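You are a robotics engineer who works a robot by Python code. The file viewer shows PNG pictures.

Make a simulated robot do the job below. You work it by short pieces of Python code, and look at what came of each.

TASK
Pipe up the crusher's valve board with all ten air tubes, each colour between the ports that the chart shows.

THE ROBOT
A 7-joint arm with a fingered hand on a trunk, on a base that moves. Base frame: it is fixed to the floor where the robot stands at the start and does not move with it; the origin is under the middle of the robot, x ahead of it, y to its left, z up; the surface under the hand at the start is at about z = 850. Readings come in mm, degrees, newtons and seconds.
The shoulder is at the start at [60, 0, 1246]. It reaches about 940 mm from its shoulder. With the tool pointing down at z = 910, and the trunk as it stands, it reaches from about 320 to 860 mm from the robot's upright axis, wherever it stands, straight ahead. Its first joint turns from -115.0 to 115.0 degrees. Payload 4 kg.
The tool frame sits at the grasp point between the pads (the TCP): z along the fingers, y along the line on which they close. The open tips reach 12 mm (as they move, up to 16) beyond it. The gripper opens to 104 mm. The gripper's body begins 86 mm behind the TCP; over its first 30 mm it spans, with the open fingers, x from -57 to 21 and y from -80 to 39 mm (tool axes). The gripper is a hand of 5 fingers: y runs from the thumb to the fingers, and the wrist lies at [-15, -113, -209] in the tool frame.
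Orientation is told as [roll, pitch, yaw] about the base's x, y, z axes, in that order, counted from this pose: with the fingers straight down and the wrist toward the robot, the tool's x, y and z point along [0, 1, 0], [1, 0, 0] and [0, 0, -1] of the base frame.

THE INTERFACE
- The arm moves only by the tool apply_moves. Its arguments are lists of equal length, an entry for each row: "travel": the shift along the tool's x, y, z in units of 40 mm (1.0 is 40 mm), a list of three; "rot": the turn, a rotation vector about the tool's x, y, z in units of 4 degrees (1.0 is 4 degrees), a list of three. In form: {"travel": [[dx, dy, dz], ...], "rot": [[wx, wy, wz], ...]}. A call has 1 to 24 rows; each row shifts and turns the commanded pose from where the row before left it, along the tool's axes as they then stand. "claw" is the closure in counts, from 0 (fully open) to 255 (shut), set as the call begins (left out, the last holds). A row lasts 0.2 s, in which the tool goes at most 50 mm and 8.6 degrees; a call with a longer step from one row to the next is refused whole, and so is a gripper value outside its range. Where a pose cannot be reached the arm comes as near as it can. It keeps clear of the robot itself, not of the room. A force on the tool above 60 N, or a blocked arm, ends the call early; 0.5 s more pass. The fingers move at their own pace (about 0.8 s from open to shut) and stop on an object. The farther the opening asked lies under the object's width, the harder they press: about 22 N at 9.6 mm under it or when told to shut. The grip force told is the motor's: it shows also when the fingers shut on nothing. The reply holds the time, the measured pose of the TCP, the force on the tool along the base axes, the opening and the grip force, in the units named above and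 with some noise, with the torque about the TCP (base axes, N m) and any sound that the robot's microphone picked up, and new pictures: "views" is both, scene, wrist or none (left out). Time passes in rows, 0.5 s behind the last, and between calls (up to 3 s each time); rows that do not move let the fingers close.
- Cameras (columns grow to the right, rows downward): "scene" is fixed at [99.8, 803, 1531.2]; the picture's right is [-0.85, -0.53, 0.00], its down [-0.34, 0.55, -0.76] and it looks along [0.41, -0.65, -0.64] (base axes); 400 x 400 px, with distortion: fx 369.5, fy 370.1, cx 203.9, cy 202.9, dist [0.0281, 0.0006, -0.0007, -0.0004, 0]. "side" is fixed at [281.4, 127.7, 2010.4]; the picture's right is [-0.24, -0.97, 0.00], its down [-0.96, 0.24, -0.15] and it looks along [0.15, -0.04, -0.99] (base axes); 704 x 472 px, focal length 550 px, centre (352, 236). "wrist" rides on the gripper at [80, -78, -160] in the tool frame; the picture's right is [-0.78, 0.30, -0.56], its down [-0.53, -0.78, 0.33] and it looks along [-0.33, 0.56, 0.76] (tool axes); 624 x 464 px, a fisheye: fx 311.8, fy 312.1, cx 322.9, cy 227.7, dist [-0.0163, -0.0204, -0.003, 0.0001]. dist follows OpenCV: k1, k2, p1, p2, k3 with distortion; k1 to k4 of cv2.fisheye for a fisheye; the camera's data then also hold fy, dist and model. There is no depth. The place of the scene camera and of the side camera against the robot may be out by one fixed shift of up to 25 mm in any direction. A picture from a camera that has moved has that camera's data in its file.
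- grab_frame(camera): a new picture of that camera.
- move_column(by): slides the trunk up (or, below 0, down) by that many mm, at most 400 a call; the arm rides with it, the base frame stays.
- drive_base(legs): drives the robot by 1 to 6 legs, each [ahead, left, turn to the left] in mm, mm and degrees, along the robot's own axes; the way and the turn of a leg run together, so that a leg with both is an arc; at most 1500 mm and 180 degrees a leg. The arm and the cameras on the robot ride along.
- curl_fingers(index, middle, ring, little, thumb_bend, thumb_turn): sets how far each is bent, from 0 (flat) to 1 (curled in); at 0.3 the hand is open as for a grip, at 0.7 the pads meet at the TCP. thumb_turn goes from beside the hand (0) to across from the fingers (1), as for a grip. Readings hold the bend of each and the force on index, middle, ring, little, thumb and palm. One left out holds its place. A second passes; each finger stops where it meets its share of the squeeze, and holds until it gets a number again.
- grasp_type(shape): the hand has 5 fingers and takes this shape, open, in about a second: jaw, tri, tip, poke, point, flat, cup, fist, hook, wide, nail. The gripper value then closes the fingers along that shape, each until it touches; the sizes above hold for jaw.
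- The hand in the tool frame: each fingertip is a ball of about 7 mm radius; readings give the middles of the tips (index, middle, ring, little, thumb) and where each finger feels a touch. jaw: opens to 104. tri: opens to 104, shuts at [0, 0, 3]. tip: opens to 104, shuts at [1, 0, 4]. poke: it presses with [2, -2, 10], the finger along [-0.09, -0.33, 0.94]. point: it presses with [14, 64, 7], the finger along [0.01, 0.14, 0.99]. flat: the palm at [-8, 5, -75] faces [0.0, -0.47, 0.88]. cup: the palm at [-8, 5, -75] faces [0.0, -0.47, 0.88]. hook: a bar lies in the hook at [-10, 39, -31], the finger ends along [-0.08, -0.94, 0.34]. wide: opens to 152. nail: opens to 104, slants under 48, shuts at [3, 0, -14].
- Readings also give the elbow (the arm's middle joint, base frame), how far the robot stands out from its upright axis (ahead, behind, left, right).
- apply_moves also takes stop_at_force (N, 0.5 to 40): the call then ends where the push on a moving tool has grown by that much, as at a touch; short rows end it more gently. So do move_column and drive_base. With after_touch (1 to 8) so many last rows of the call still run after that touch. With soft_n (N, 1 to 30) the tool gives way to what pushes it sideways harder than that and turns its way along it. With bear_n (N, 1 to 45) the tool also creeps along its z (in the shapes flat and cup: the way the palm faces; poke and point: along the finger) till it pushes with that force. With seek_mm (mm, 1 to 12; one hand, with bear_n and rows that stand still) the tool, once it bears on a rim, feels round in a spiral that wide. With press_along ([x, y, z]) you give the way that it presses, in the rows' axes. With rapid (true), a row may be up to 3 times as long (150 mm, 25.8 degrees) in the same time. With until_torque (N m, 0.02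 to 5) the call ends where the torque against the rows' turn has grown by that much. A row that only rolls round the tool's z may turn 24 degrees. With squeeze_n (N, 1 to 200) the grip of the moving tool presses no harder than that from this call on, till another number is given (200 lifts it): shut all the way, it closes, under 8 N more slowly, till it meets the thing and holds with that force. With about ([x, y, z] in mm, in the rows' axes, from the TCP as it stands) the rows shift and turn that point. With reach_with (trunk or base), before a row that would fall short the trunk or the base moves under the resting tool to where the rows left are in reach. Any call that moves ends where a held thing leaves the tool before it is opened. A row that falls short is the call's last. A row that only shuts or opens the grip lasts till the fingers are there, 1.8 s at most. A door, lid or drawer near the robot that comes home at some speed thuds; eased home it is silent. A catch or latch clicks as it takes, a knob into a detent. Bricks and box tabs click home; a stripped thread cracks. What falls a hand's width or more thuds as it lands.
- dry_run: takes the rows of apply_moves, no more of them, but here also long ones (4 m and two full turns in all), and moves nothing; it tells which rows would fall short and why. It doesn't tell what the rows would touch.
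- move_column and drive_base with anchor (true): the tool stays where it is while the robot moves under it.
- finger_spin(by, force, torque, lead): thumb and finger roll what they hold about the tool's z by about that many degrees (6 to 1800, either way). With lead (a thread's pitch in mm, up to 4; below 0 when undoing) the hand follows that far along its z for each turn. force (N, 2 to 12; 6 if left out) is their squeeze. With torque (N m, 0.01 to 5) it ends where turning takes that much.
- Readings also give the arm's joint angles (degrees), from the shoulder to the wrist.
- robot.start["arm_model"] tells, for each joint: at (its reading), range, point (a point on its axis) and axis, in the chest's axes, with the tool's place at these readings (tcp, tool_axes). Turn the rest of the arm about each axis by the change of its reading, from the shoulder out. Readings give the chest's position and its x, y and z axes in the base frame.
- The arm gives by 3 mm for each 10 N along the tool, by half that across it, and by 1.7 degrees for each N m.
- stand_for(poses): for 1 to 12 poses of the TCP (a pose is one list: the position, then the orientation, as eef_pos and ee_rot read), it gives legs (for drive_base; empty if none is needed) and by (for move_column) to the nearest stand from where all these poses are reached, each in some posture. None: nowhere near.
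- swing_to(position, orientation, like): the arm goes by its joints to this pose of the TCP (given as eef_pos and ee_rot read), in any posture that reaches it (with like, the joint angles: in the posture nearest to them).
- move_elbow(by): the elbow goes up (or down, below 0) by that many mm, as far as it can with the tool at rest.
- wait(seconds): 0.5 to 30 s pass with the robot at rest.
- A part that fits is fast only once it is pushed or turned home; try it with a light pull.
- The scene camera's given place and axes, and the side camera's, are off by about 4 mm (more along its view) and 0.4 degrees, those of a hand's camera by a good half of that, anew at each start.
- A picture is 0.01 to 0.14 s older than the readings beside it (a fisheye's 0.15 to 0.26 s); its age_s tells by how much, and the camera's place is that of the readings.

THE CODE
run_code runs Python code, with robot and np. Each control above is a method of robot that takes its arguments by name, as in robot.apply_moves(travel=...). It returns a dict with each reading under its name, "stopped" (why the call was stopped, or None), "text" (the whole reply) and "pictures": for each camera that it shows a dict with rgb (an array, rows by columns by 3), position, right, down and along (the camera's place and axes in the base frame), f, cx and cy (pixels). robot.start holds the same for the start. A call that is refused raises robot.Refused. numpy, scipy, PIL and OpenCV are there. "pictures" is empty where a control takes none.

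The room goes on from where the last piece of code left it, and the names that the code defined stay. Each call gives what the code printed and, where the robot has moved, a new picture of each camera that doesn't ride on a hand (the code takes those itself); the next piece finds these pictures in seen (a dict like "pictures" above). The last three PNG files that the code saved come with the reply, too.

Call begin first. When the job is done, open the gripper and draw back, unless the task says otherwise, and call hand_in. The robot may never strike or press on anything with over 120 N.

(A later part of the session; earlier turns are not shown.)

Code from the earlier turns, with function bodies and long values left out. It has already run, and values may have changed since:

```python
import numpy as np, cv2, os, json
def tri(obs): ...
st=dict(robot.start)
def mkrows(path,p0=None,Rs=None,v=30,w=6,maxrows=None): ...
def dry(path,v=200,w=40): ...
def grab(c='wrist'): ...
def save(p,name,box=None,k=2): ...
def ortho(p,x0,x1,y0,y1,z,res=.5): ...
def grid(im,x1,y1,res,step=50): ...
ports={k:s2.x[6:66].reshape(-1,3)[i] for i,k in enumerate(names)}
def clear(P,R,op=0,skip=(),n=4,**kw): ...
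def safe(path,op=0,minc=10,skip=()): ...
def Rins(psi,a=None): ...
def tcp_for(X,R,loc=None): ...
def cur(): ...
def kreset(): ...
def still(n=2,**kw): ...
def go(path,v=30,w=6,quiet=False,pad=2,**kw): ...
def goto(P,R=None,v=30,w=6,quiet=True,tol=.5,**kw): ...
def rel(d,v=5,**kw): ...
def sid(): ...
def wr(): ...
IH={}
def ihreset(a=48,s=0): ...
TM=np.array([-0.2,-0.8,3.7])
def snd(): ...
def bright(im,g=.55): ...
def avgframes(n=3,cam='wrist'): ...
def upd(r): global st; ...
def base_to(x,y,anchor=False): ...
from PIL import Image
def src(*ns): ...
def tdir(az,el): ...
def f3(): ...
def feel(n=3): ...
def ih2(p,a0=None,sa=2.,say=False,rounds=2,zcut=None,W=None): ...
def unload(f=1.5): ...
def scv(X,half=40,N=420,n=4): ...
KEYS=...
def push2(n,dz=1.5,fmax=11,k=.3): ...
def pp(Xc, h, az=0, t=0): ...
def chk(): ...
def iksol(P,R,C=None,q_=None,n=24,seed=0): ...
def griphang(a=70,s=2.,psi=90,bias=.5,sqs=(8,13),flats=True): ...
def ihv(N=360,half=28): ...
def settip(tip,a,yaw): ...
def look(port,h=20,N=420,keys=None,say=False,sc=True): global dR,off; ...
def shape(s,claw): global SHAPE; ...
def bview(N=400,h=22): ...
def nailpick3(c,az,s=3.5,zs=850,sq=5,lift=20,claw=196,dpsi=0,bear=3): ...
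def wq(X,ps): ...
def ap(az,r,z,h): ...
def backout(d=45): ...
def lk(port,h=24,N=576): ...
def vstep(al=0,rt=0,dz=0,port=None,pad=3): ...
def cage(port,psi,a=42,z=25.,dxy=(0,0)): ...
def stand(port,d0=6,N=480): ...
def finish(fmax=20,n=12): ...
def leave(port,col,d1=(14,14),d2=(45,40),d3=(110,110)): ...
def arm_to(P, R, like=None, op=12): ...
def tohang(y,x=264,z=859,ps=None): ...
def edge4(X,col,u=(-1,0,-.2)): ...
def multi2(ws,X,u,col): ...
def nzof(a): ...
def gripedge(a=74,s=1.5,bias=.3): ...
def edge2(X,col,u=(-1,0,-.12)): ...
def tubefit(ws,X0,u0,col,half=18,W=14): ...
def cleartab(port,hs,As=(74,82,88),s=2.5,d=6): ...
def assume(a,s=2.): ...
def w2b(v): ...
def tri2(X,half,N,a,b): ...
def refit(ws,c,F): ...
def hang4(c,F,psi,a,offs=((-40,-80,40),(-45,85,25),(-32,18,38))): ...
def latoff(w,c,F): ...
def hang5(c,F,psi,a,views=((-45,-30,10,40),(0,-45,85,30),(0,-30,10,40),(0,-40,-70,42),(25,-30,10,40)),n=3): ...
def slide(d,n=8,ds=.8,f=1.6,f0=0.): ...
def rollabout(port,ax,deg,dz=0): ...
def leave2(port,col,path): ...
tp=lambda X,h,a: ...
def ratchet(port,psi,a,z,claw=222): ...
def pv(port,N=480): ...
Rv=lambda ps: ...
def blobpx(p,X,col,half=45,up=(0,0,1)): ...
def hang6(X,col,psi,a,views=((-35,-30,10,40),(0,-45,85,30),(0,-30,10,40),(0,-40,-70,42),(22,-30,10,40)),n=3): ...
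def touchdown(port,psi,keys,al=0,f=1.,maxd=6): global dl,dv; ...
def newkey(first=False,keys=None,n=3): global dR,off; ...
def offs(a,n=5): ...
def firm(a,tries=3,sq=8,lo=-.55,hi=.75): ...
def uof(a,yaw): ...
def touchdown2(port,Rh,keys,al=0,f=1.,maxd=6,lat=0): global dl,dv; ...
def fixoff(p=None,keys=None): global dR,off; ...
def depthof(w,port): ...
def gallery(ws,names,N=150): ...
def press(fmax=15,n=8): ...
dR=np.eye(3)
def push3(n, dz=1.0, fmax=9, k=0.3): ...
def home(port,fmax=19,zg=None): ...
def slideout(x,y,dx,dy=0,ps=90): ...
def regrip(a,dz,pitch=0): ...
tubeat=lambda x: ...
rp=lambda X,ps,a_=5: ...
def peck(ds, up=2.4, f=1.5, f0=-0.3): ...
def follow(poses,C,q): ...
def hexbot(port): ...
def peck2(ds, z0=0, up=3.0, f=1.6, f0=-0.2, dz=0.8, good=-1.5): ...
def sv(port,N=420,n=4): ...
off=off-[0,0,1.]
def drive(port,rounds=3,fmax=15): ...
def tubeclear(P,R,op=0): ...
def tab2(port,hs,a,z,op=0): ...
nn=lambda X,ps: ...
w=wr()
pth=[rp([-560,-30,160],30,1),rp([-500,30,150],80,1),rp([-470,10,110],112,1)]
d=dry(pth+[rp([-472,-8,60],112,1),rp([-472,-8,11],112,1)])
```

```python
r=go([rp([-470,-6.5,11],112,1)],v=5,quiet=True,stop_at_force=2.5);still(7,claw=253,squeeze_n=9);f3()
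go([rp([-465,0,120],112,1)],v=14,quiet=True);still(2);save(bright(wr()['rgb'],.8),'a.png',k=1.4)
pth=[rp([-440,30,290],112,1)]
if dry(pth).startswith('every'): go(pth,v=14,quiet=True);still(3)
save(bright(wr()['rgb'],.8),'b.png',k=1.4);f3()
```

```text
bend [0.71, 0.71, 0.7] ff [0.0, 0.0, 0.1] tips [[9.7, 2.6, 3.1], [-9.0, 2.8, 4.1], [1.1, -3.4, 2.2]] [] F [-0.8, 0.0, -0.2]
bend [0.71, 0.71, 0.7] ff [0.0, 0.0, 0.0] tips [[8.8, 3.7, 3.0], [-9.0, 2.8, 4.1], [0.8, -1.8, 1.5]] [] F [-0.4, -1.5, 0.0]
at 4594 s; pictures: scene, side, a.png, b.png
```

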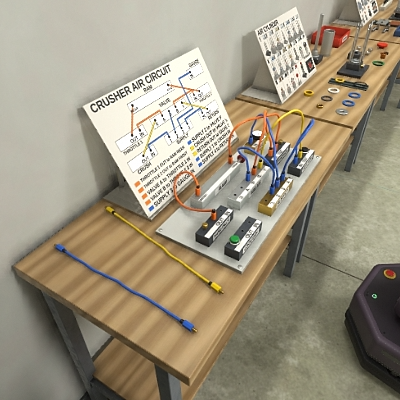

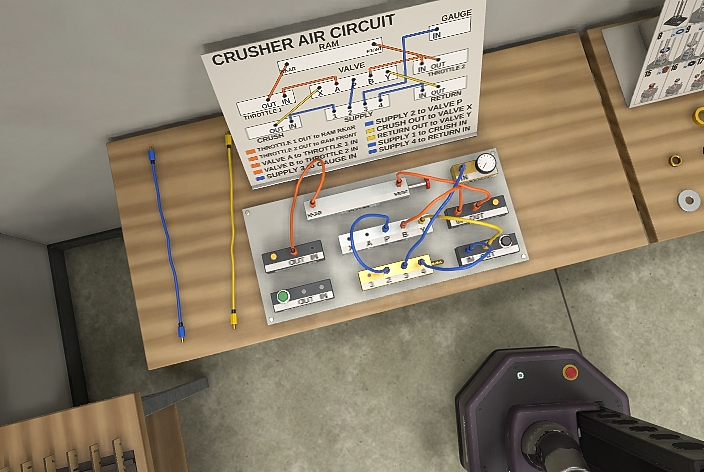

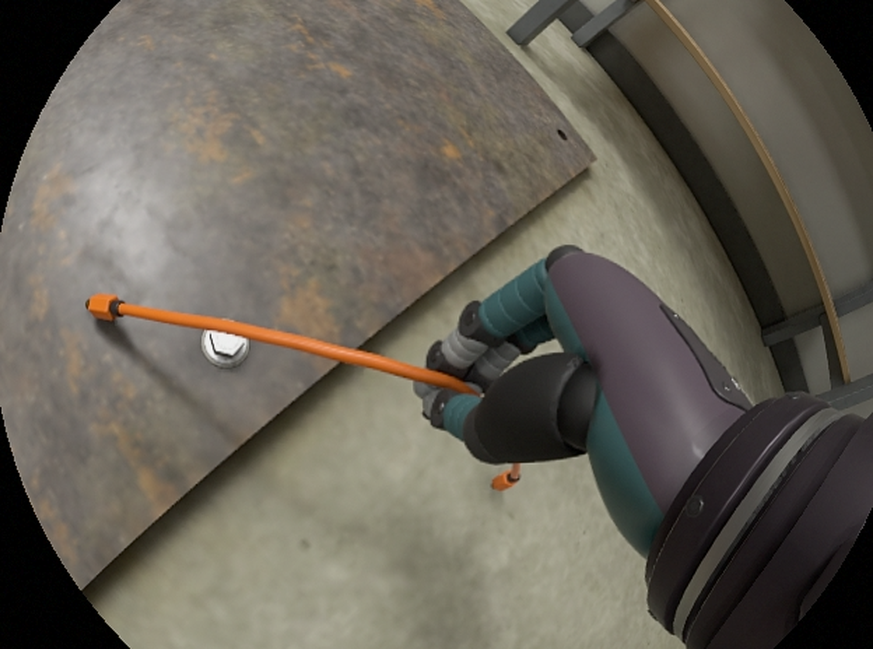

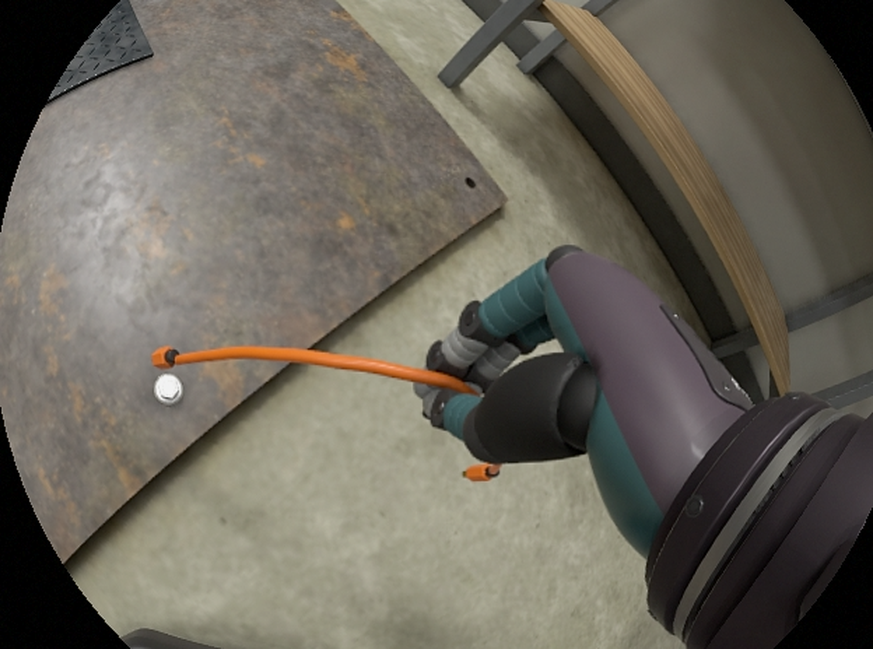

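```python
still(2,claw=251)
for by in (390,370):
    r=upd(robot.move_column(by=by));kreset();print(r['stopped'],st['eef_pos'],snd())
ims=[bright(wr()['rgb'],.8)]
r=upd(robot.drive_base(legs=[[0,0,float(-st['robot x, y, heading'][2])]]));kreset();still(2);print(r['stopped'],st['robot x, y, heading'],st['eef_pos'],st['ee_rot'],snd());f3()
ims.append(bright(wr()['rgb'],.8));Image.fromarray(np.hstack(ims)).save('a.png')
```

```text
None [-440.5, 30.9, 682.0] []
None [-439.8, 30.4, 1052.4] []
None [-187.4, -371.2, -1.3] [171.2, -62.0, 1053.0] [-0.9, -0.3, 31.0] []
bend [0.71, 0.71, 0.7] ff [0.1, 0.0, 0.0] tips [[8.8, 3.7, 3.0], [-9.0, 2.8, 4.1], [0.8, -1.8, 1.5]] [] F [-0.3, 0.5, 0.5]
at 4612 s; pictures: scene, side, a.png
```

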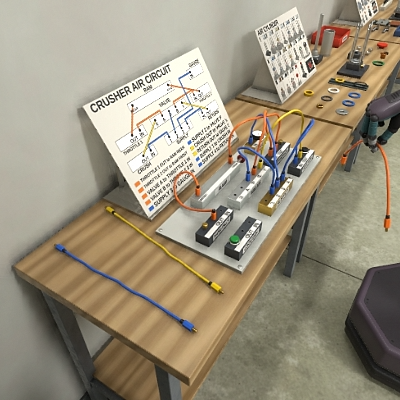

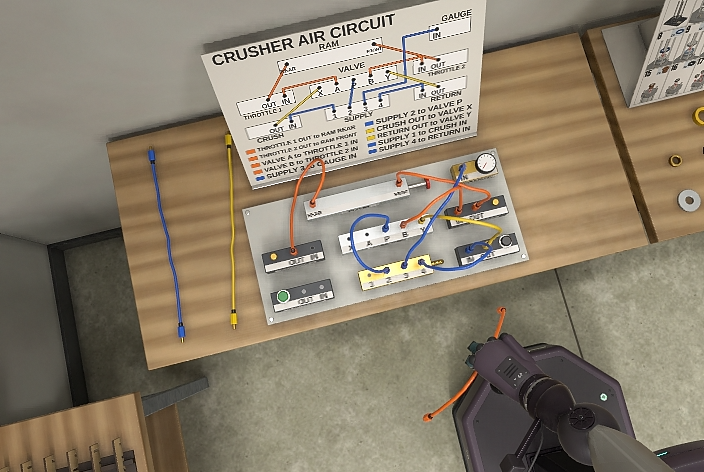

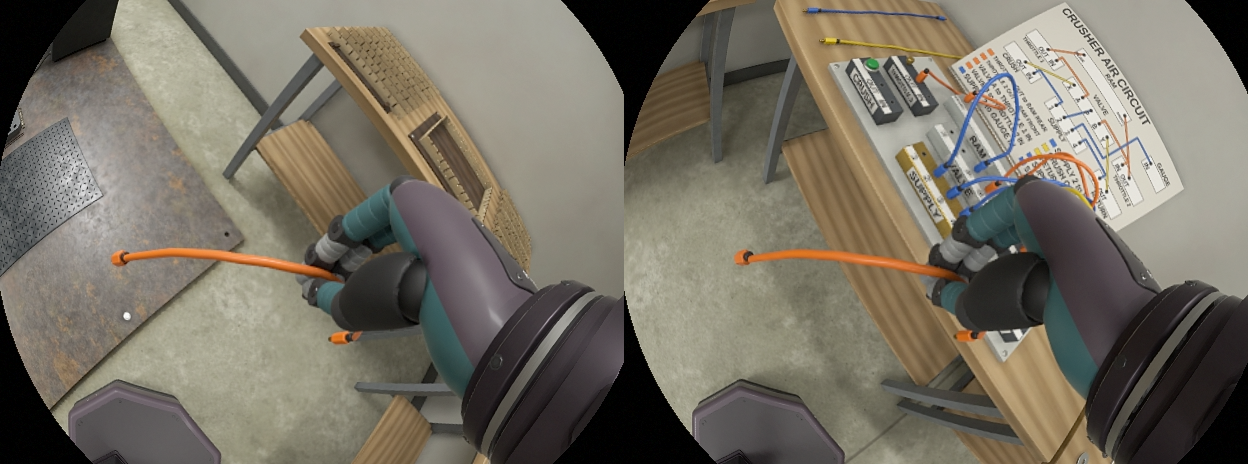

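```python
pth=[rp([190,-270,1090],0,1)]
if safe(pth,op=0,minc=30): go(pth,v=20,w=5,quiet=True)
base_to(-190,262);print(snd());
pth=[rp([280,400,1080],-40,1),rp([380,420,1060],-86,1)]
d=dry(pth+[rp([385,420,900],-86,1),rp([425,420,865],-86,1)]);print(d[:250])
if d.startswith('every') and safe(pth,op=0,minc=30): go(pth,v=18,w=5,quiet=True);still(4)
save(bright(wr()['rgb'],.8),'a.png',k=1.2);print(st['joint angles'],st['elbow'])
```

```text
base [-194.7, 260.3, -0.4] [182.4, 371.7, 1093.9]
[]
every row is in reach
fingertips at the last pose, as now bent (base frame): [[434.0, 417.0, 866.0], [416.0, 417.0, 865.0], [401.0, 423.0, 935.0], [389.0, 423.0, 939.0], [426.0, 422.0, 867.0]]
[-52.8, 56.7, -42.5, 73.3, -0.3, 71.9, 107.2] [42.6, 494.6, 1423.5]
at 4626 s; pictures: scene, side, a.png
```

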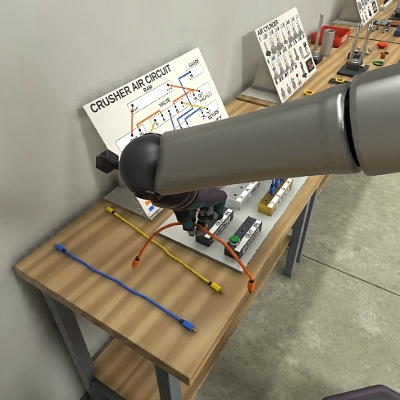

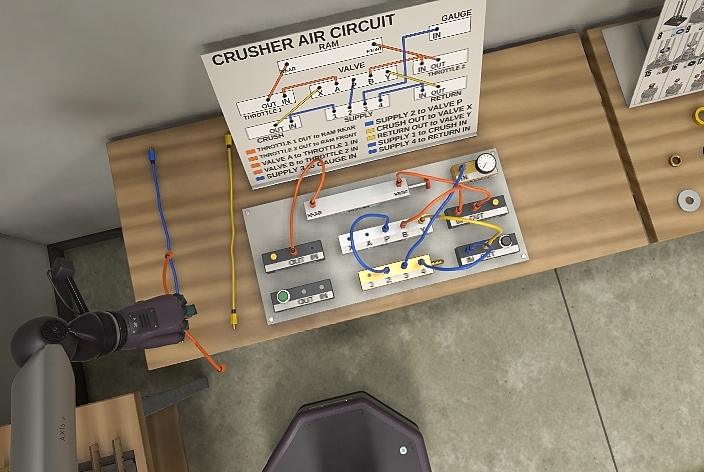

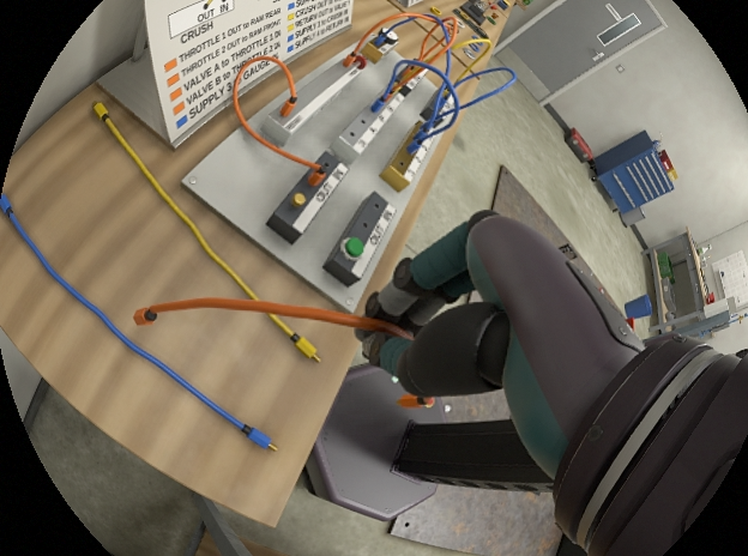

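```python
pth=[rp([385,418,1000],-92,1),rp([400,418,930],-92,1),rp([424,418,885],-92,1),rp([424,418,861],-92,1)]
if safe(pth,op=0,minc=2):
    go(pth[:3],v=10,w=4,quiet=True);im0=bright(scv([420,418,870],230,500)['rgb'],.8)
    go(pth[3:],v=6,quiet=True,stop_at_force=3);still(7,claw=205,squeeze_n=14);f3();rel([0,0,80],v=12,quiet=True);still(3)
    Image.fromarray(np.hstack([im0,bright(scv([420,418,870],230,500)['rgb'],.8)])).save('a.png');save(bright(wr()['rgb'],.8),'b.png',k=1.2)
```

```text
bend [0.62, 0.62, 0.62] ff [0.1, 0.0, 0.1] tips [[9.6, 16.7, 4.3], [-9.4, 17.1, 3.9], [-0.2, -18.4, 2.7]] [] F [-0.3, -0.1, -0.5]
at 4640 s; pictures: scene, side, a.png, b.png
```

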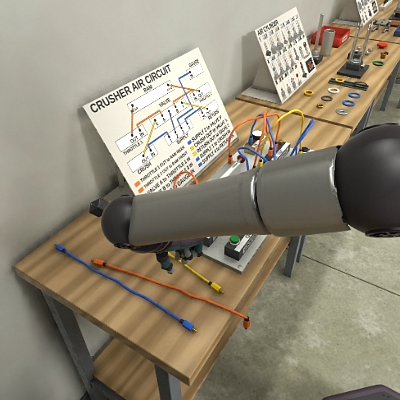

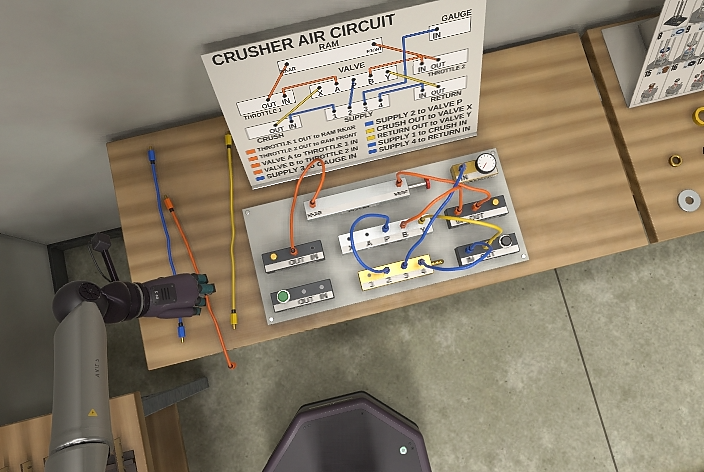

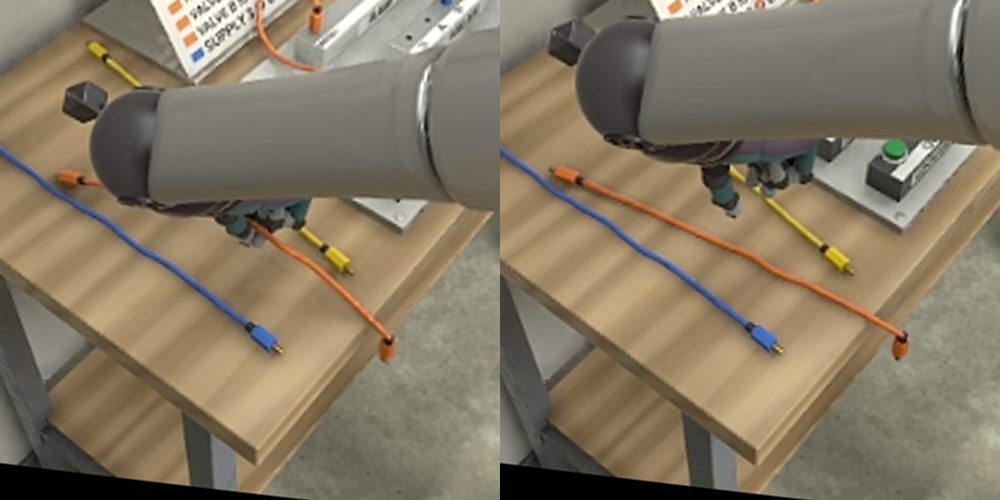

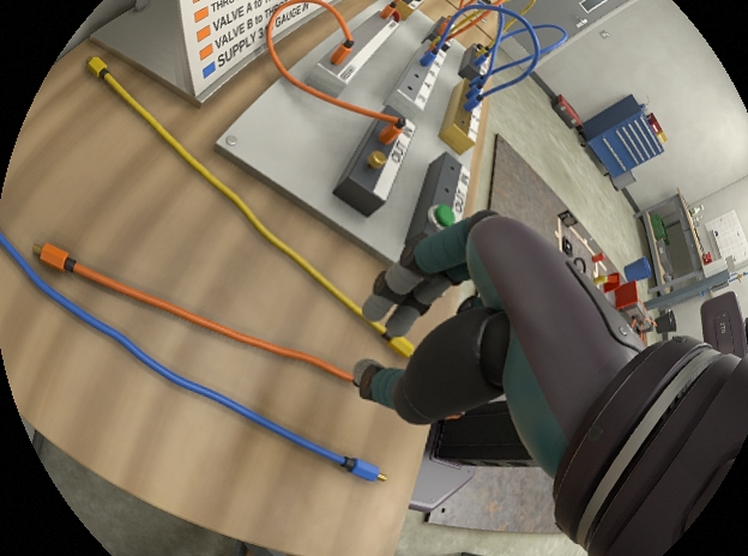

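```python
s1=scv([420,418,870],230,500);Xh,e=tri([(s1,np.array([400,348.])),(sid(),np.array([231,367.]))]);print(Xh,e)
pth=[rp([330,400,1100],-60,1),rp([270,330,1120],20,1)]
if safe(pth,op=10,minc=30): go(pth,v=30,w=8,quiet=True)
P,R=tp([215,380,1000],185,40);print(arm_to(P,R,like=[-10,55,-10,115,-70,-70,-50]))
base_to(-208,250);upd(robot.move_column(by=float(1180-st['chest position'][2]),anchor=True));kreset();still(1)
R=Rins(95,76);path=[(tcp_for(Xh+[-45,0,45],R,TM),R)]
if safe(path,op=12,minc=8):
    go(path,v=25,w=8,quiet=True);print(st['joint angles'],st['chest position'])
    ims=hang6(Xh,'o',95,76)
    if ims is not None: Image.fromarray(np.hstack(ims)).save('a.png');print(IH['ec'],IH['eF'][:,2]*100)
```

```text
[262.5 398.  833.5] [0.34662072999822496, 0.15014831664071143]
q [-2.0, 34.0, -3.0, 140.0, -60.0, -51.0, -47.0]
True
base [-205.5, 252.7, -0.1] [197.6, 372.2, 1003.1]
[-4.9, 78.8, 0.4, 130.8, -38.0, -102.3, -99.8] [-205.8, 252.6, 1178.8]
multi [265.3 395.7 833. ] u [  -0.5   -0.6 -100. ] px [0.3 1.7 1.6 0.4 0.3] rolls [-11. -11. -10. -10.  -7.] e [0.08, 0.11, 0.1, 0.11, 0.13]
refit [265.3 395.7 833.1] [  -0.3   -0.5 -100. ] [0.3 1.7 1.6 0.4 0.2] [0.08, 0.11, 0.1, 0.11, 0.13]
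flats az 39.73091171235035
[265.3 395.7 833.1] [  -0.3   -0.5 -100. ]
at 4665 s; pictures: scene, side, a.png
```

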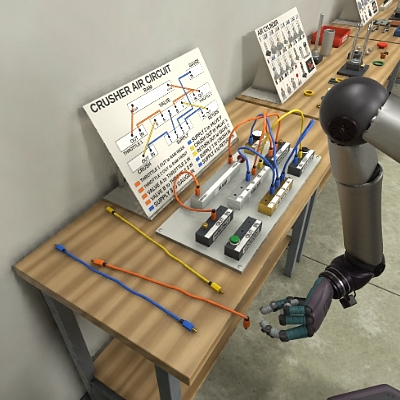

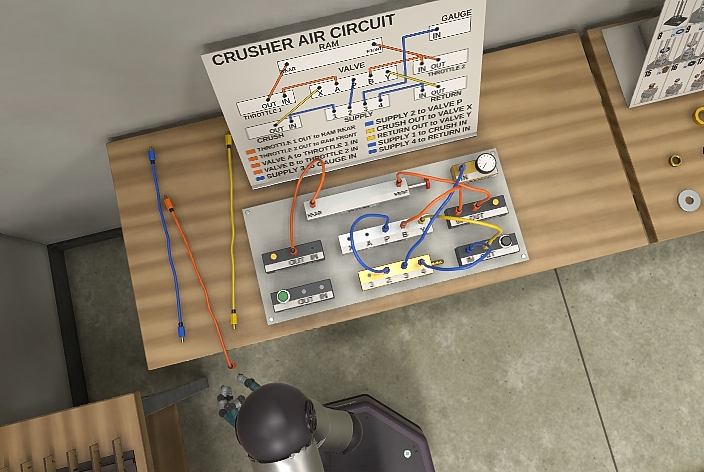

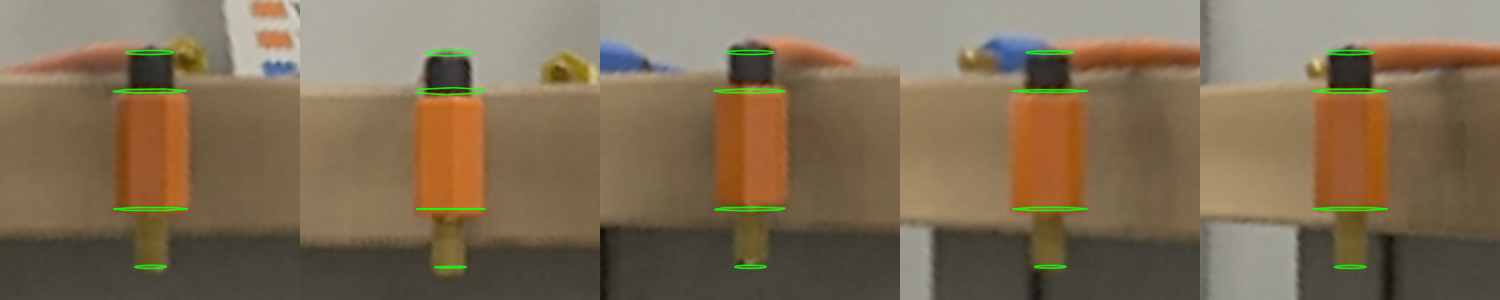

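```python
ims=griphang(79,s=1.5,psi=100,bias=.3,sqs=())
if ims is not None:
    m,Ff=offs(79)
    if np.isfinite(m) and abs(m)<1.3: still(3,squeeze_n=6.5);offs(79,4);ih2(avgframes(2),78,3.);ims.append(ihv())
    Image.fromarray(np.hstack(ims)).save('a.png')
```

```text
[(25.4, 'thumb', 'table'), (28.3, 'mid', 'table')] [-78.8   0.3  99.7]
a 79.1 yaw 0.4 s 3.4 c [ 3.1 -1.8  4.7] tip [24.5 -1.7  8.8] e 0.11
feel [ 1.6 -1.2  2.9] [1.3 1.7 3.1]
bend [0.67, 0.68, 0.65] ff [1.4, 1.8, 3.1] tips [[9.1, 10.2, 3.7], [-10.3, 9.7, 3.9], [0.0, -13.9, 2.7]] ['touch: [[8.4, 5.0, 4.8], [-7.7, 5.1, 2.8], -, -, [-0.2, -8.1, 6.0]]'] F [0.3, -0.5, 0.4]
a 78.6 yaw -1.6 s 3.0 c [ 2.7 -2.7  4.4] tip [24.1 -3.3  8.7] e 0.09
offs [ 1.2 -1.4  2.4] mean 1.15 [1.4 1.7 3.1] [10.2, 9.7, -13.9]
offs [ 2.  -1.   2.3] mean 1.38 [3.1 2.7 5.8] [10.2, 9.7, -12.1]
a 77.4 yaw -0.7 s 3.3 c [ 3.  -2.4  4.5] tip [24.3 -2.7  9.3] e 0.10
at 4674 s; pictures: scene, side, a.png
```

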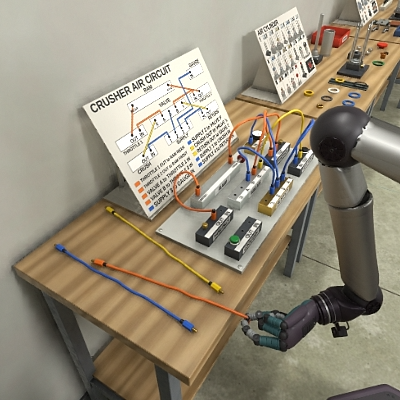

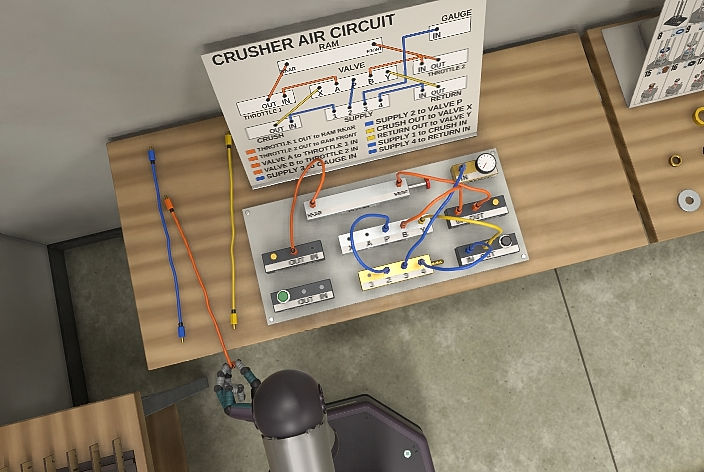

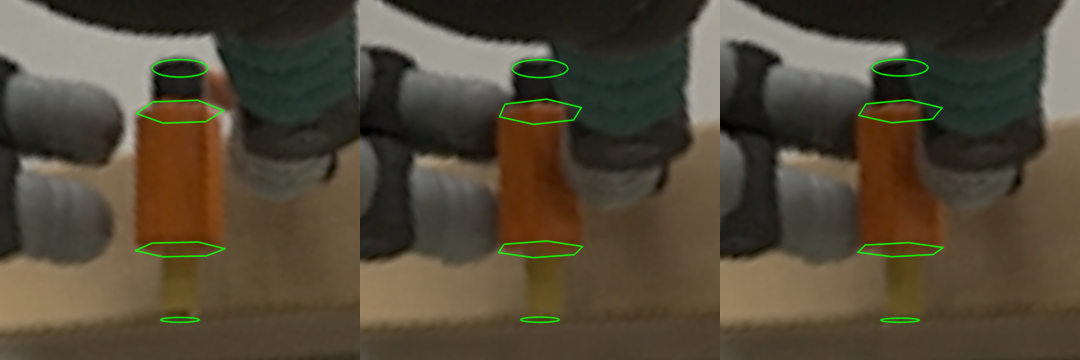

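```python
def regriph(a,dn,ds=0,dy=0):
    p_,R_=cur();still(5,claw=205,squeeze_n=12);n=R_@nzof(a);u=R_@np.array([np.sin(np.radians(a)),0,np.cos(np.radians(a))]);Pn=p_+n*dn+u*ds+R_[:,1]*dy
    go([(Pn-n*6,R_)],v=4,quiet=True);still(3);goto(Pn,R_,v=2,tol=.4);still(3);ihreset(a,1.5);ih2(grab(),a,1.);ims=[ihv()]
    still(8,claw=255,squeeze_n=3);m,Ff=offs(a)
    if np.isfinite(m) and abs(m)<1.4: still(3,squeeze_n=6.5);m,Ff=offs(a,4)
    ih2(avgframes(2),a,3.);ims.append(ihv());return m,np.hstack(ims)
m,im=regriph(79,1.2,1.8,-.6);Image.fromarray(im).save('a.png')
```

```text
a 79.3 yaw 0.8 s 0.4 c [ 0.1 -0.   4. ] tip [21.5  0.3  8.1] e 0.14
offs [-0.2 -0.6 -0.2] mean -0.28 [1.9 1.3 3.1] [9.7, 11.0, -14.4]
offs [-1.4 -0.6 -0.4] mean -0.68 [3.3 3.  6.3] [10.6, 11.0, -12.2]
a 79.5 yaw -4.4 s 0.3 c [ 0.1 -1.7  3.8] tip [21.4 -3.4  7.7] e 0.09
at 4685 s; pictures: scene, side, a.png
```

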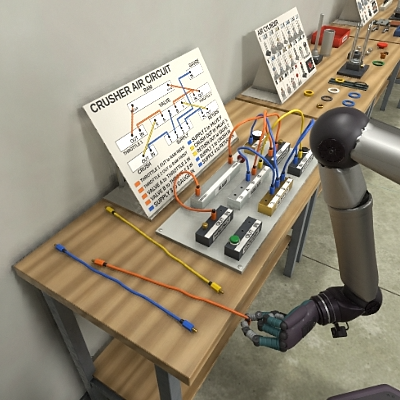

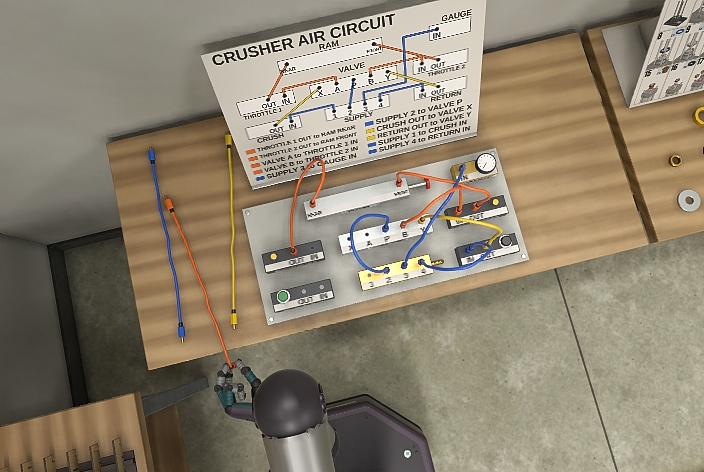

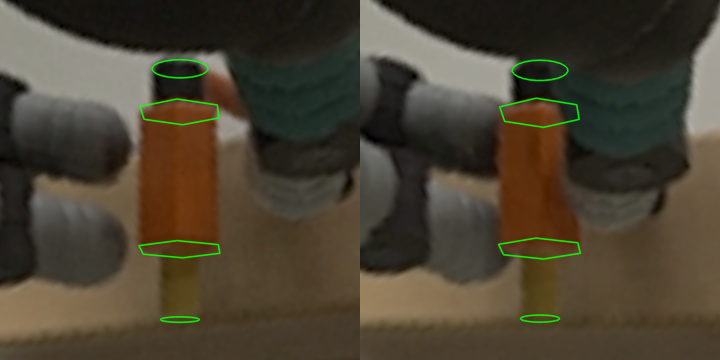

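```python
X=ports['T1IN'];settip([21.4,-3.,7.9],79,-3.5)
path=[pp([270,392,890],189),pp([335,340,960],187),pp([410,235,985],186,0,15)]
poses=[pp([440,185,985],186,0,28),pp([447,180,980],186,0,12),pp([454,177,965],186,0,2),pp([456,175.5,945],186,0,2),pp([456,175.5,931],186,0,2)]
if safe(path+poses,op=0,minc=3):
    go(path,v=25,w=6,quiet=True);ims=[];n0=len(KEYS)
    for i,(P,R) in enumerate(poses):
        r=go([(P,R)],v=15,w=5,quiet=True)
        if r['stopped']: break
        ims.append(newkey(first=(i==0),n=2)[::2,::2])
    KI=KEYS[n0:];p=avgframes(2);ih2(p,79,3.);offs(79,2);chk();Image.fromarray(np.hstack([ihv(420),sv('T1IN')])).save('a.png');Image.fromarray(np.vstack([np.hstack(ims[:3]),np.hstack(ims[3:]+[ims[4]*0])])).save('b.png')
```

```text
locate [-1.2  0.  -0.8] [0.2, 0.19, 0.03] {'X': 0.1, 'A': 0.1, 'T1IN': 0.0, 'COUT': 0.3, 'CIN': 0.4, 'S1': 0.1}
rloc [-1.2  1.   0.7] [0.28, -0.0, -0.09] n 294 near 87 med px 0.39
rloc [-1.3  0.  -0.5] [0.13, -0.17, -0.14] n 289 near 55 med px 0.17
rloc [-1.3  0.7  0.5] [0.19, -0.17, -0.1] n 289 near 52 med px 0.10
rloc [-0.8  0.6  0.3] [0.15, -0.12, -0.22] n 210 near 55 med px 0.09
offs [-1.  -0.6 -0. ] mean -0.42 [3.5 2.8 6.6] [10.6, 10.4, -12.2]
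ff [3.5, 2.8, 6.6] tips [[8.5, 10.6, 5.3], [-9.1, 10.4, 4.3], [0.1, -12.2, 3.4]] F [-0.1 -0.6 -0. ] q [20.0, 69.0, -9.0, 88.0, -70.0, -82.0, -55.0]
a 79.1 yaw -4.1 s 0.3 c [ 0.  -1.7  3.7] tip [21.4 -3.3  7.8] e 0.20
at 4697 s; pictures: scene, side, a.png, b.png
```

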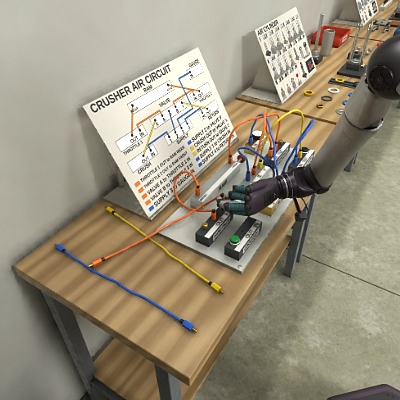

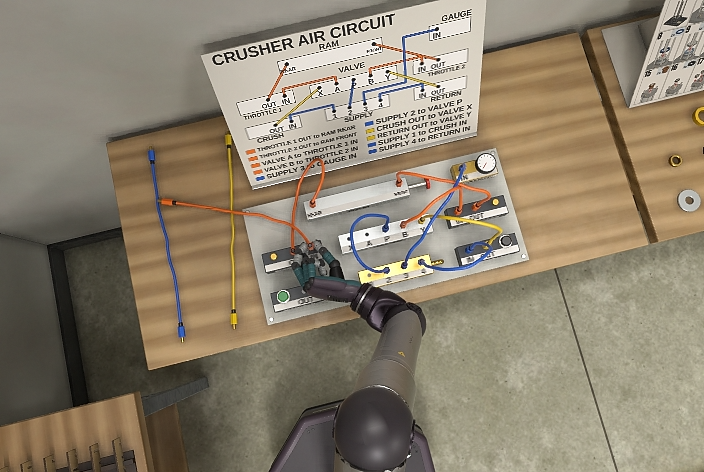

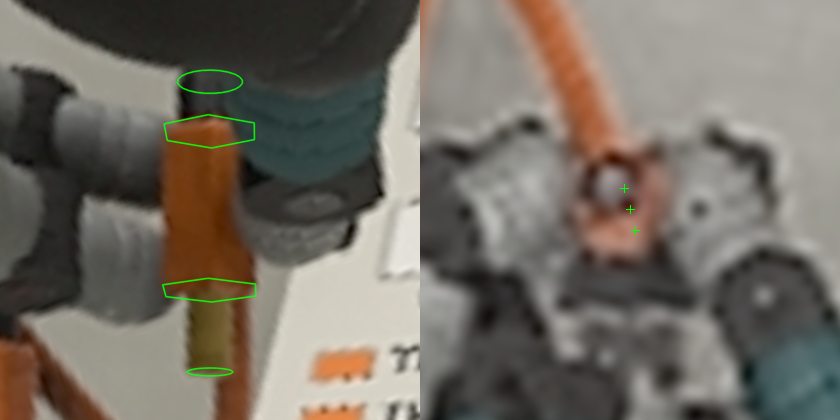

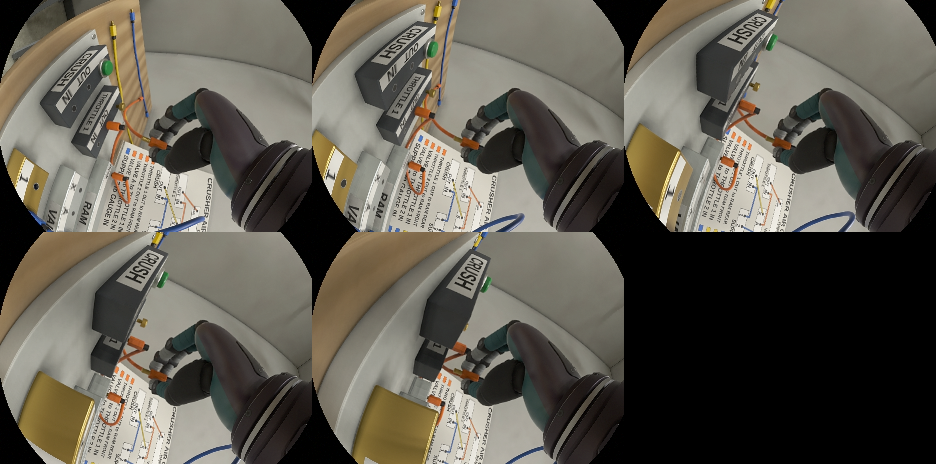

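```python
Rh=pp(X,185,0,1.5)[1];print(clear(X-[0,0,5]-Rh@IH['tip'],Rh,n=4))
r=touchdown2('T1IN',Rh,KI[-2:],al=1.0,maxd=6,f=1.5)
if r:
    im=look('T1IN',h=24,keys=KI[-2:],say=True,sc=False);offs(79,2);Image.fromarray(np.hstack([r[1],im,sv('T1IN')])).save('a.png')
```

```text
[(3.2, 'index', 't1'), (3.4, 'mid', 'P_T1OUT'), (4.1, 'cam', 'table'), (6.6, 'index', 'P_T1OUT')]
tip-port [0.3 0.9 4.7] tilt [-1.9  0.2] F [ 0.3 -0.1  0.2]
lowered 4.2 [-0.8, -0.7, -0.1, 0.3, 0.9, 1.9] [-0.6  0.4  2.2]
rloc [-0.9  0.3  1.2] [0.41, 0.17, 0.22] n 91 near 55 med px 0.07
tip-port [ 1.3 -0.  -2.4] tilt [-1.9  0.3] F [-0.6  0.4  2.2]
offs [-1.6 -0.3 -0.4] mean -0.67 [3.8 2.8 6.4] [8.2, 10.4, -12.2]
at 4705 s; pictures: scene, side, a.png
```

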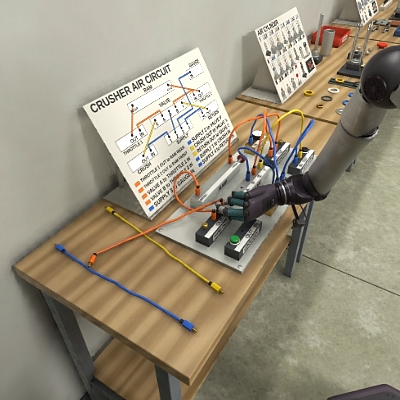

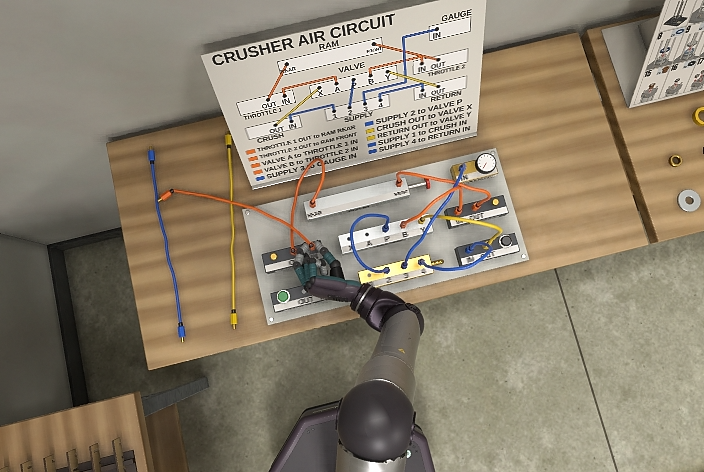

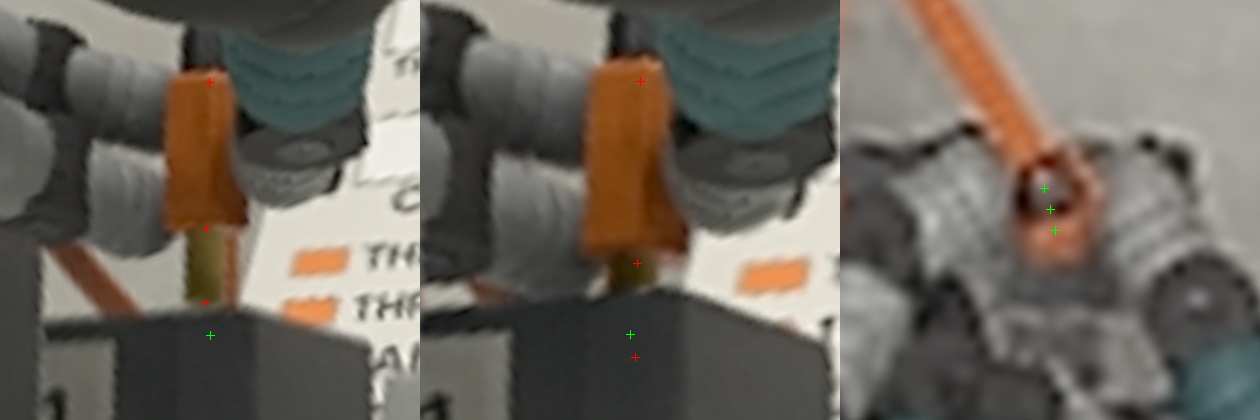

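```python
still(2,squeeze_n=10);push2(7,1.,8.5,k=0.)
im=look('T1IN',h=24,keys=KI[-2:],say=True,sc=False);offs(79,2);Image.fromarray(np.hstack([im,sv('T1IN')])).save('a.png');print('grip',cur()[0]+off+dR@cur()[1]@TM-X)
```

```text
1.0 [-0.8  0.3  3.5] [5.8, 4.6, 10.1]  | 2.0 [-0.5  0.9  4.1] [6.0, 4.5, 9.9]  | 3.0 [-0.3  1.3  4.5] [6.1, 4.5, 9.9]  | 4.0 [-0.2  1.1  5.3] [6.0, 4.9, 9.9]  | 5.0 [-0.6  1.3  5.7] [6.1, 4.9, 9.9]  | 6.0 [-0.   0.8  7.1] [6.0, 5.4, 10.5]  | 7.0 [0.2 1.2 8.6] [7.2, 5.3, 10.3]  | 
rloc [-1.2  0.9  3. ] [0.34, -0.2, 0.24] n 74 near 49 med px 0.12
tip-port [ 1.   0.5 -7.6] tilt [-1.5  0.2] F [0.2 1.2 8.6]
offs [0.2 0.3 0.2] mean 0.22 [ 7.2  5.3 10.2] [8.8, 10.4, -11.9]
grip [ 1.6  1.4 14.8]
at 4713 s; pictures: scene, side, a.png
```

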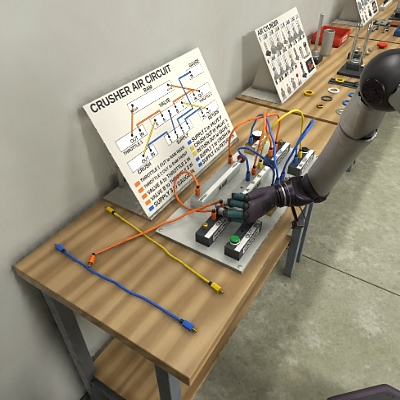

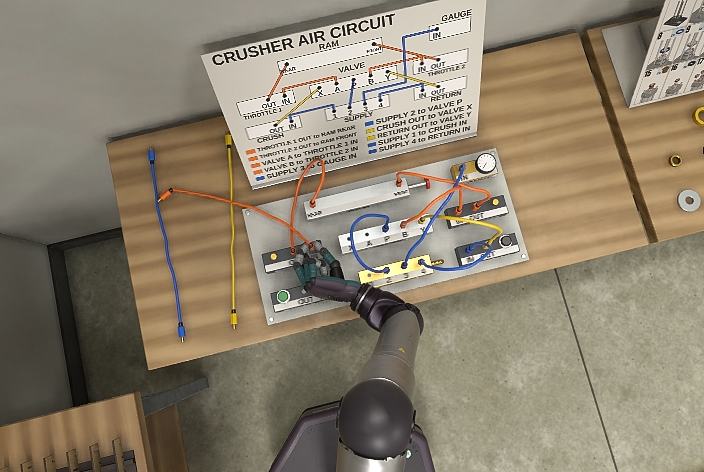

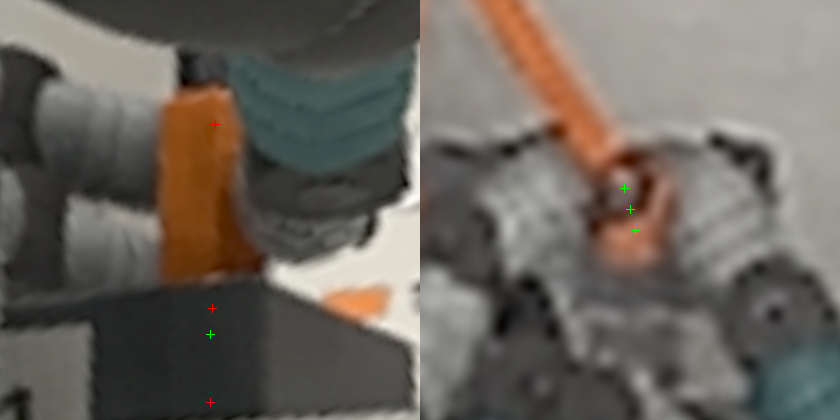

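```python
for a_ in (48,55,62): tab2('T1IN',[186,192,198,204],a_,20,4)
unload();KEYSET=KI[:3];look('T1IN',keys=KI[-2:],sc=False)
def cage2(port,psi,a=50,z=22.,claw=218,minc=-1.5):
    X=ports[port];Rn=dR.T@Rins(psi,a);Pn=tcp_for(X-off+[0,0,z],Rn,TM)
    if not safe([(Pn,Rn)],op=4,minc=minc): return None
    tr,ro=mkrows([(Pn,Rn)],v=4,w=4)
    upd(robot.apply_moves(travel=[[0,0,0]]+tr+[[0,0,0]]*2,rot=[[0,0,0]]+ro+[[0,0,0]]*2,claw=claw,squeeze_n=14));kreset();still(3);IH['held']=False
    return stand(port)
im=cage2('T1IN',104,55,22.)
if im is not None: Image.fromarray(np.hstack([im,sv('T1IN',480)])).save('a.png')
```

```text
T1IN 48 20 186: -2 mid/P_T1OU, -16 wri | 192: 0 mid/P_T1OU, -28 wri | 198: 2 mid/P_T1OU, -38 wri | 204: 5 mid/P_T1OU, -28 wri
T1IN 55 20 186: -1 mid/P_T1OU, -7 wri | 192: 2 mid/P_T1OU, -20 wri | 198: 4 mid/P_T1OU, -33 wri | 204: 6 mid/P_T1OU, -33 wri
T1IN 62 20 186: 0 mid/P_T1OU, 4 wri | 192: 3 mid/P_T1OU, -9 wri | 198: 5 mid/P_T1OU, -23 wri | 204: 6 ind/t1, -34 wri
unloaded [-0.2  1.1 -1.3]
tip-port [ 1.  -0.4 -6. ] tilt [-2.   0.2] F [-0.2  1.1 -1.3]
rloc [-1.2  0.5  1.2] [0.21, 0.12, 0.1] n 354 near 140 med px 0.18
T1IN depth 5.6 lean [ 1.3 -2.6] e 0.29 grip z 22.7 axis-grip [ 0.8 -1.5  0. ]
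at 4719 s; pictures: scene, side, a.png
```

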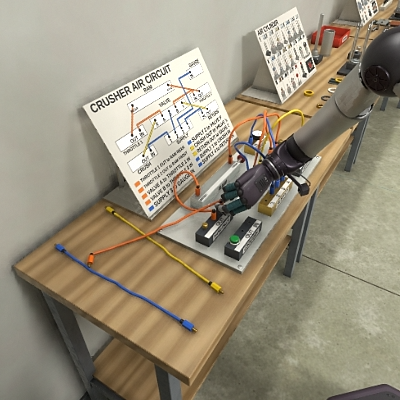

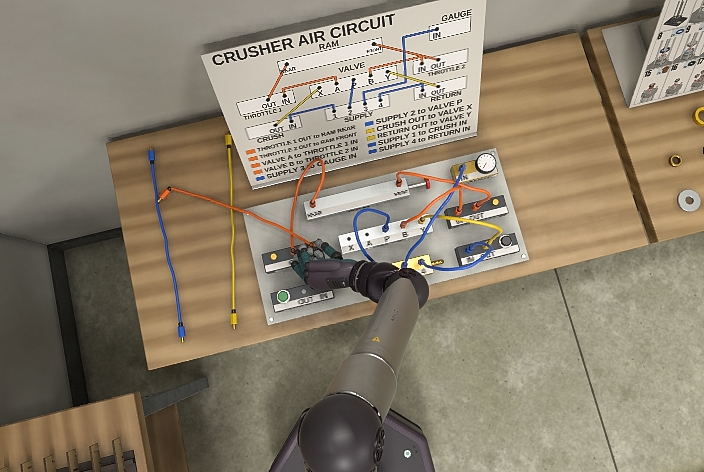

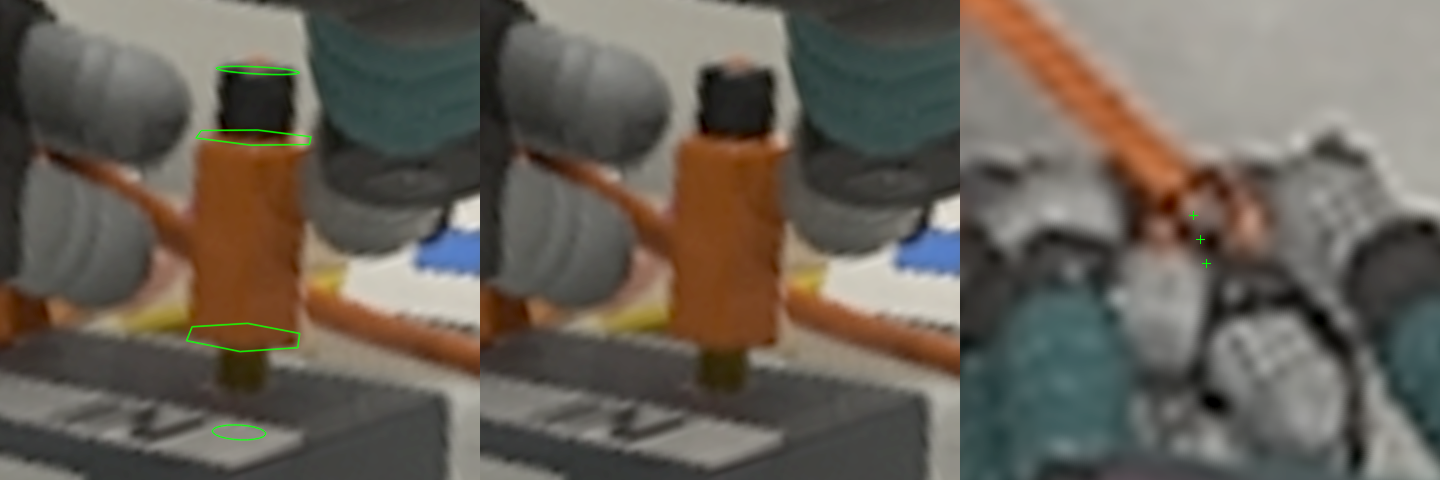

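```python
def seat(port,zg=21.5):
    r=home(port,fmax=12.5,zg=zg)
    if not r: return None
    if r[0]: ok=True;im=stand(port,d0=10)
    else: ok,im=drive(port)
    print('seated' if ok else 'NOT seated');Image.fromarray(im).save('a.png');return ok
ok=seat('T1IN',21.8)
```

```text
bend [0.66, 0.67, 0.66] ff [3.5, 1.2, 3.2] tips [[9.1, 10.2, 4.5], [-9.3, 10.3, 3.5], [0.0, -13.2, 2.9]] ['touch: [[7.3, 6.2, 8.5], [-7.5, 4.8, 3.5], -, -, [-0.6, -6.2, 4.2]]'] F [-1.3, 1.0, 0.2]
rloc [-1.3  0.2  0.7] [0.26, 0.12, 0.09] n 354 near 140 med px 0.18
T1IN depth 5.4 lean [ 2.6 -2.1] e 0.22 grip z 21.6 axis-grip [1.7 0.3 0. ]
[-1.8  0.8 -0.1] [] [8.9, 5.0, 14.2]
1.4 [-3.1  0.3  0. ] [9.6, 5.4, 14.7]  | 2.8 [-3.6 -0.2  2.8] [9.5, 6.5, 15.7]  | 4.2 [-3.8  0.2  4.4] [10.1, 6.8, 15.7]  | 5.6 [-4.5  0.6  6.3] [10.9, 7.5, 16.1]  | 7.0 [-4.2  0.9  8.8] [10.6, 8.4, 16.3]  | 8.4 [-4.7  0.9 10.4] [11.0, 8.7, 17.0]  | 9.8 [-5.2  0.7 11.8] [11.1, 9.1, 17.6]  | >> ['heard: snap']
11.2 [-4.6  0.3 10.6] [10.8, 8.9, 17.0] ['heard: snap'] | 
1.2 [-5.7  1.  10.6] [13.1, 9.0, 16.8]  | 2.4 [-5.9  1.1 13.1] [15.7, 8.8, 17.2]  | 
rloc [-0.1  0.4  0.3] [0.04, -1.77, 0.14] n 10 near 0 med px 0.35
T1IN depth 10.6 lean [ -3.4 -16.8] e 0.68 grip z 7.5 axis-grip [-0.3 -1.5  0. ]
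seated
at 4733 s; pictures: scene, side, a.png
```

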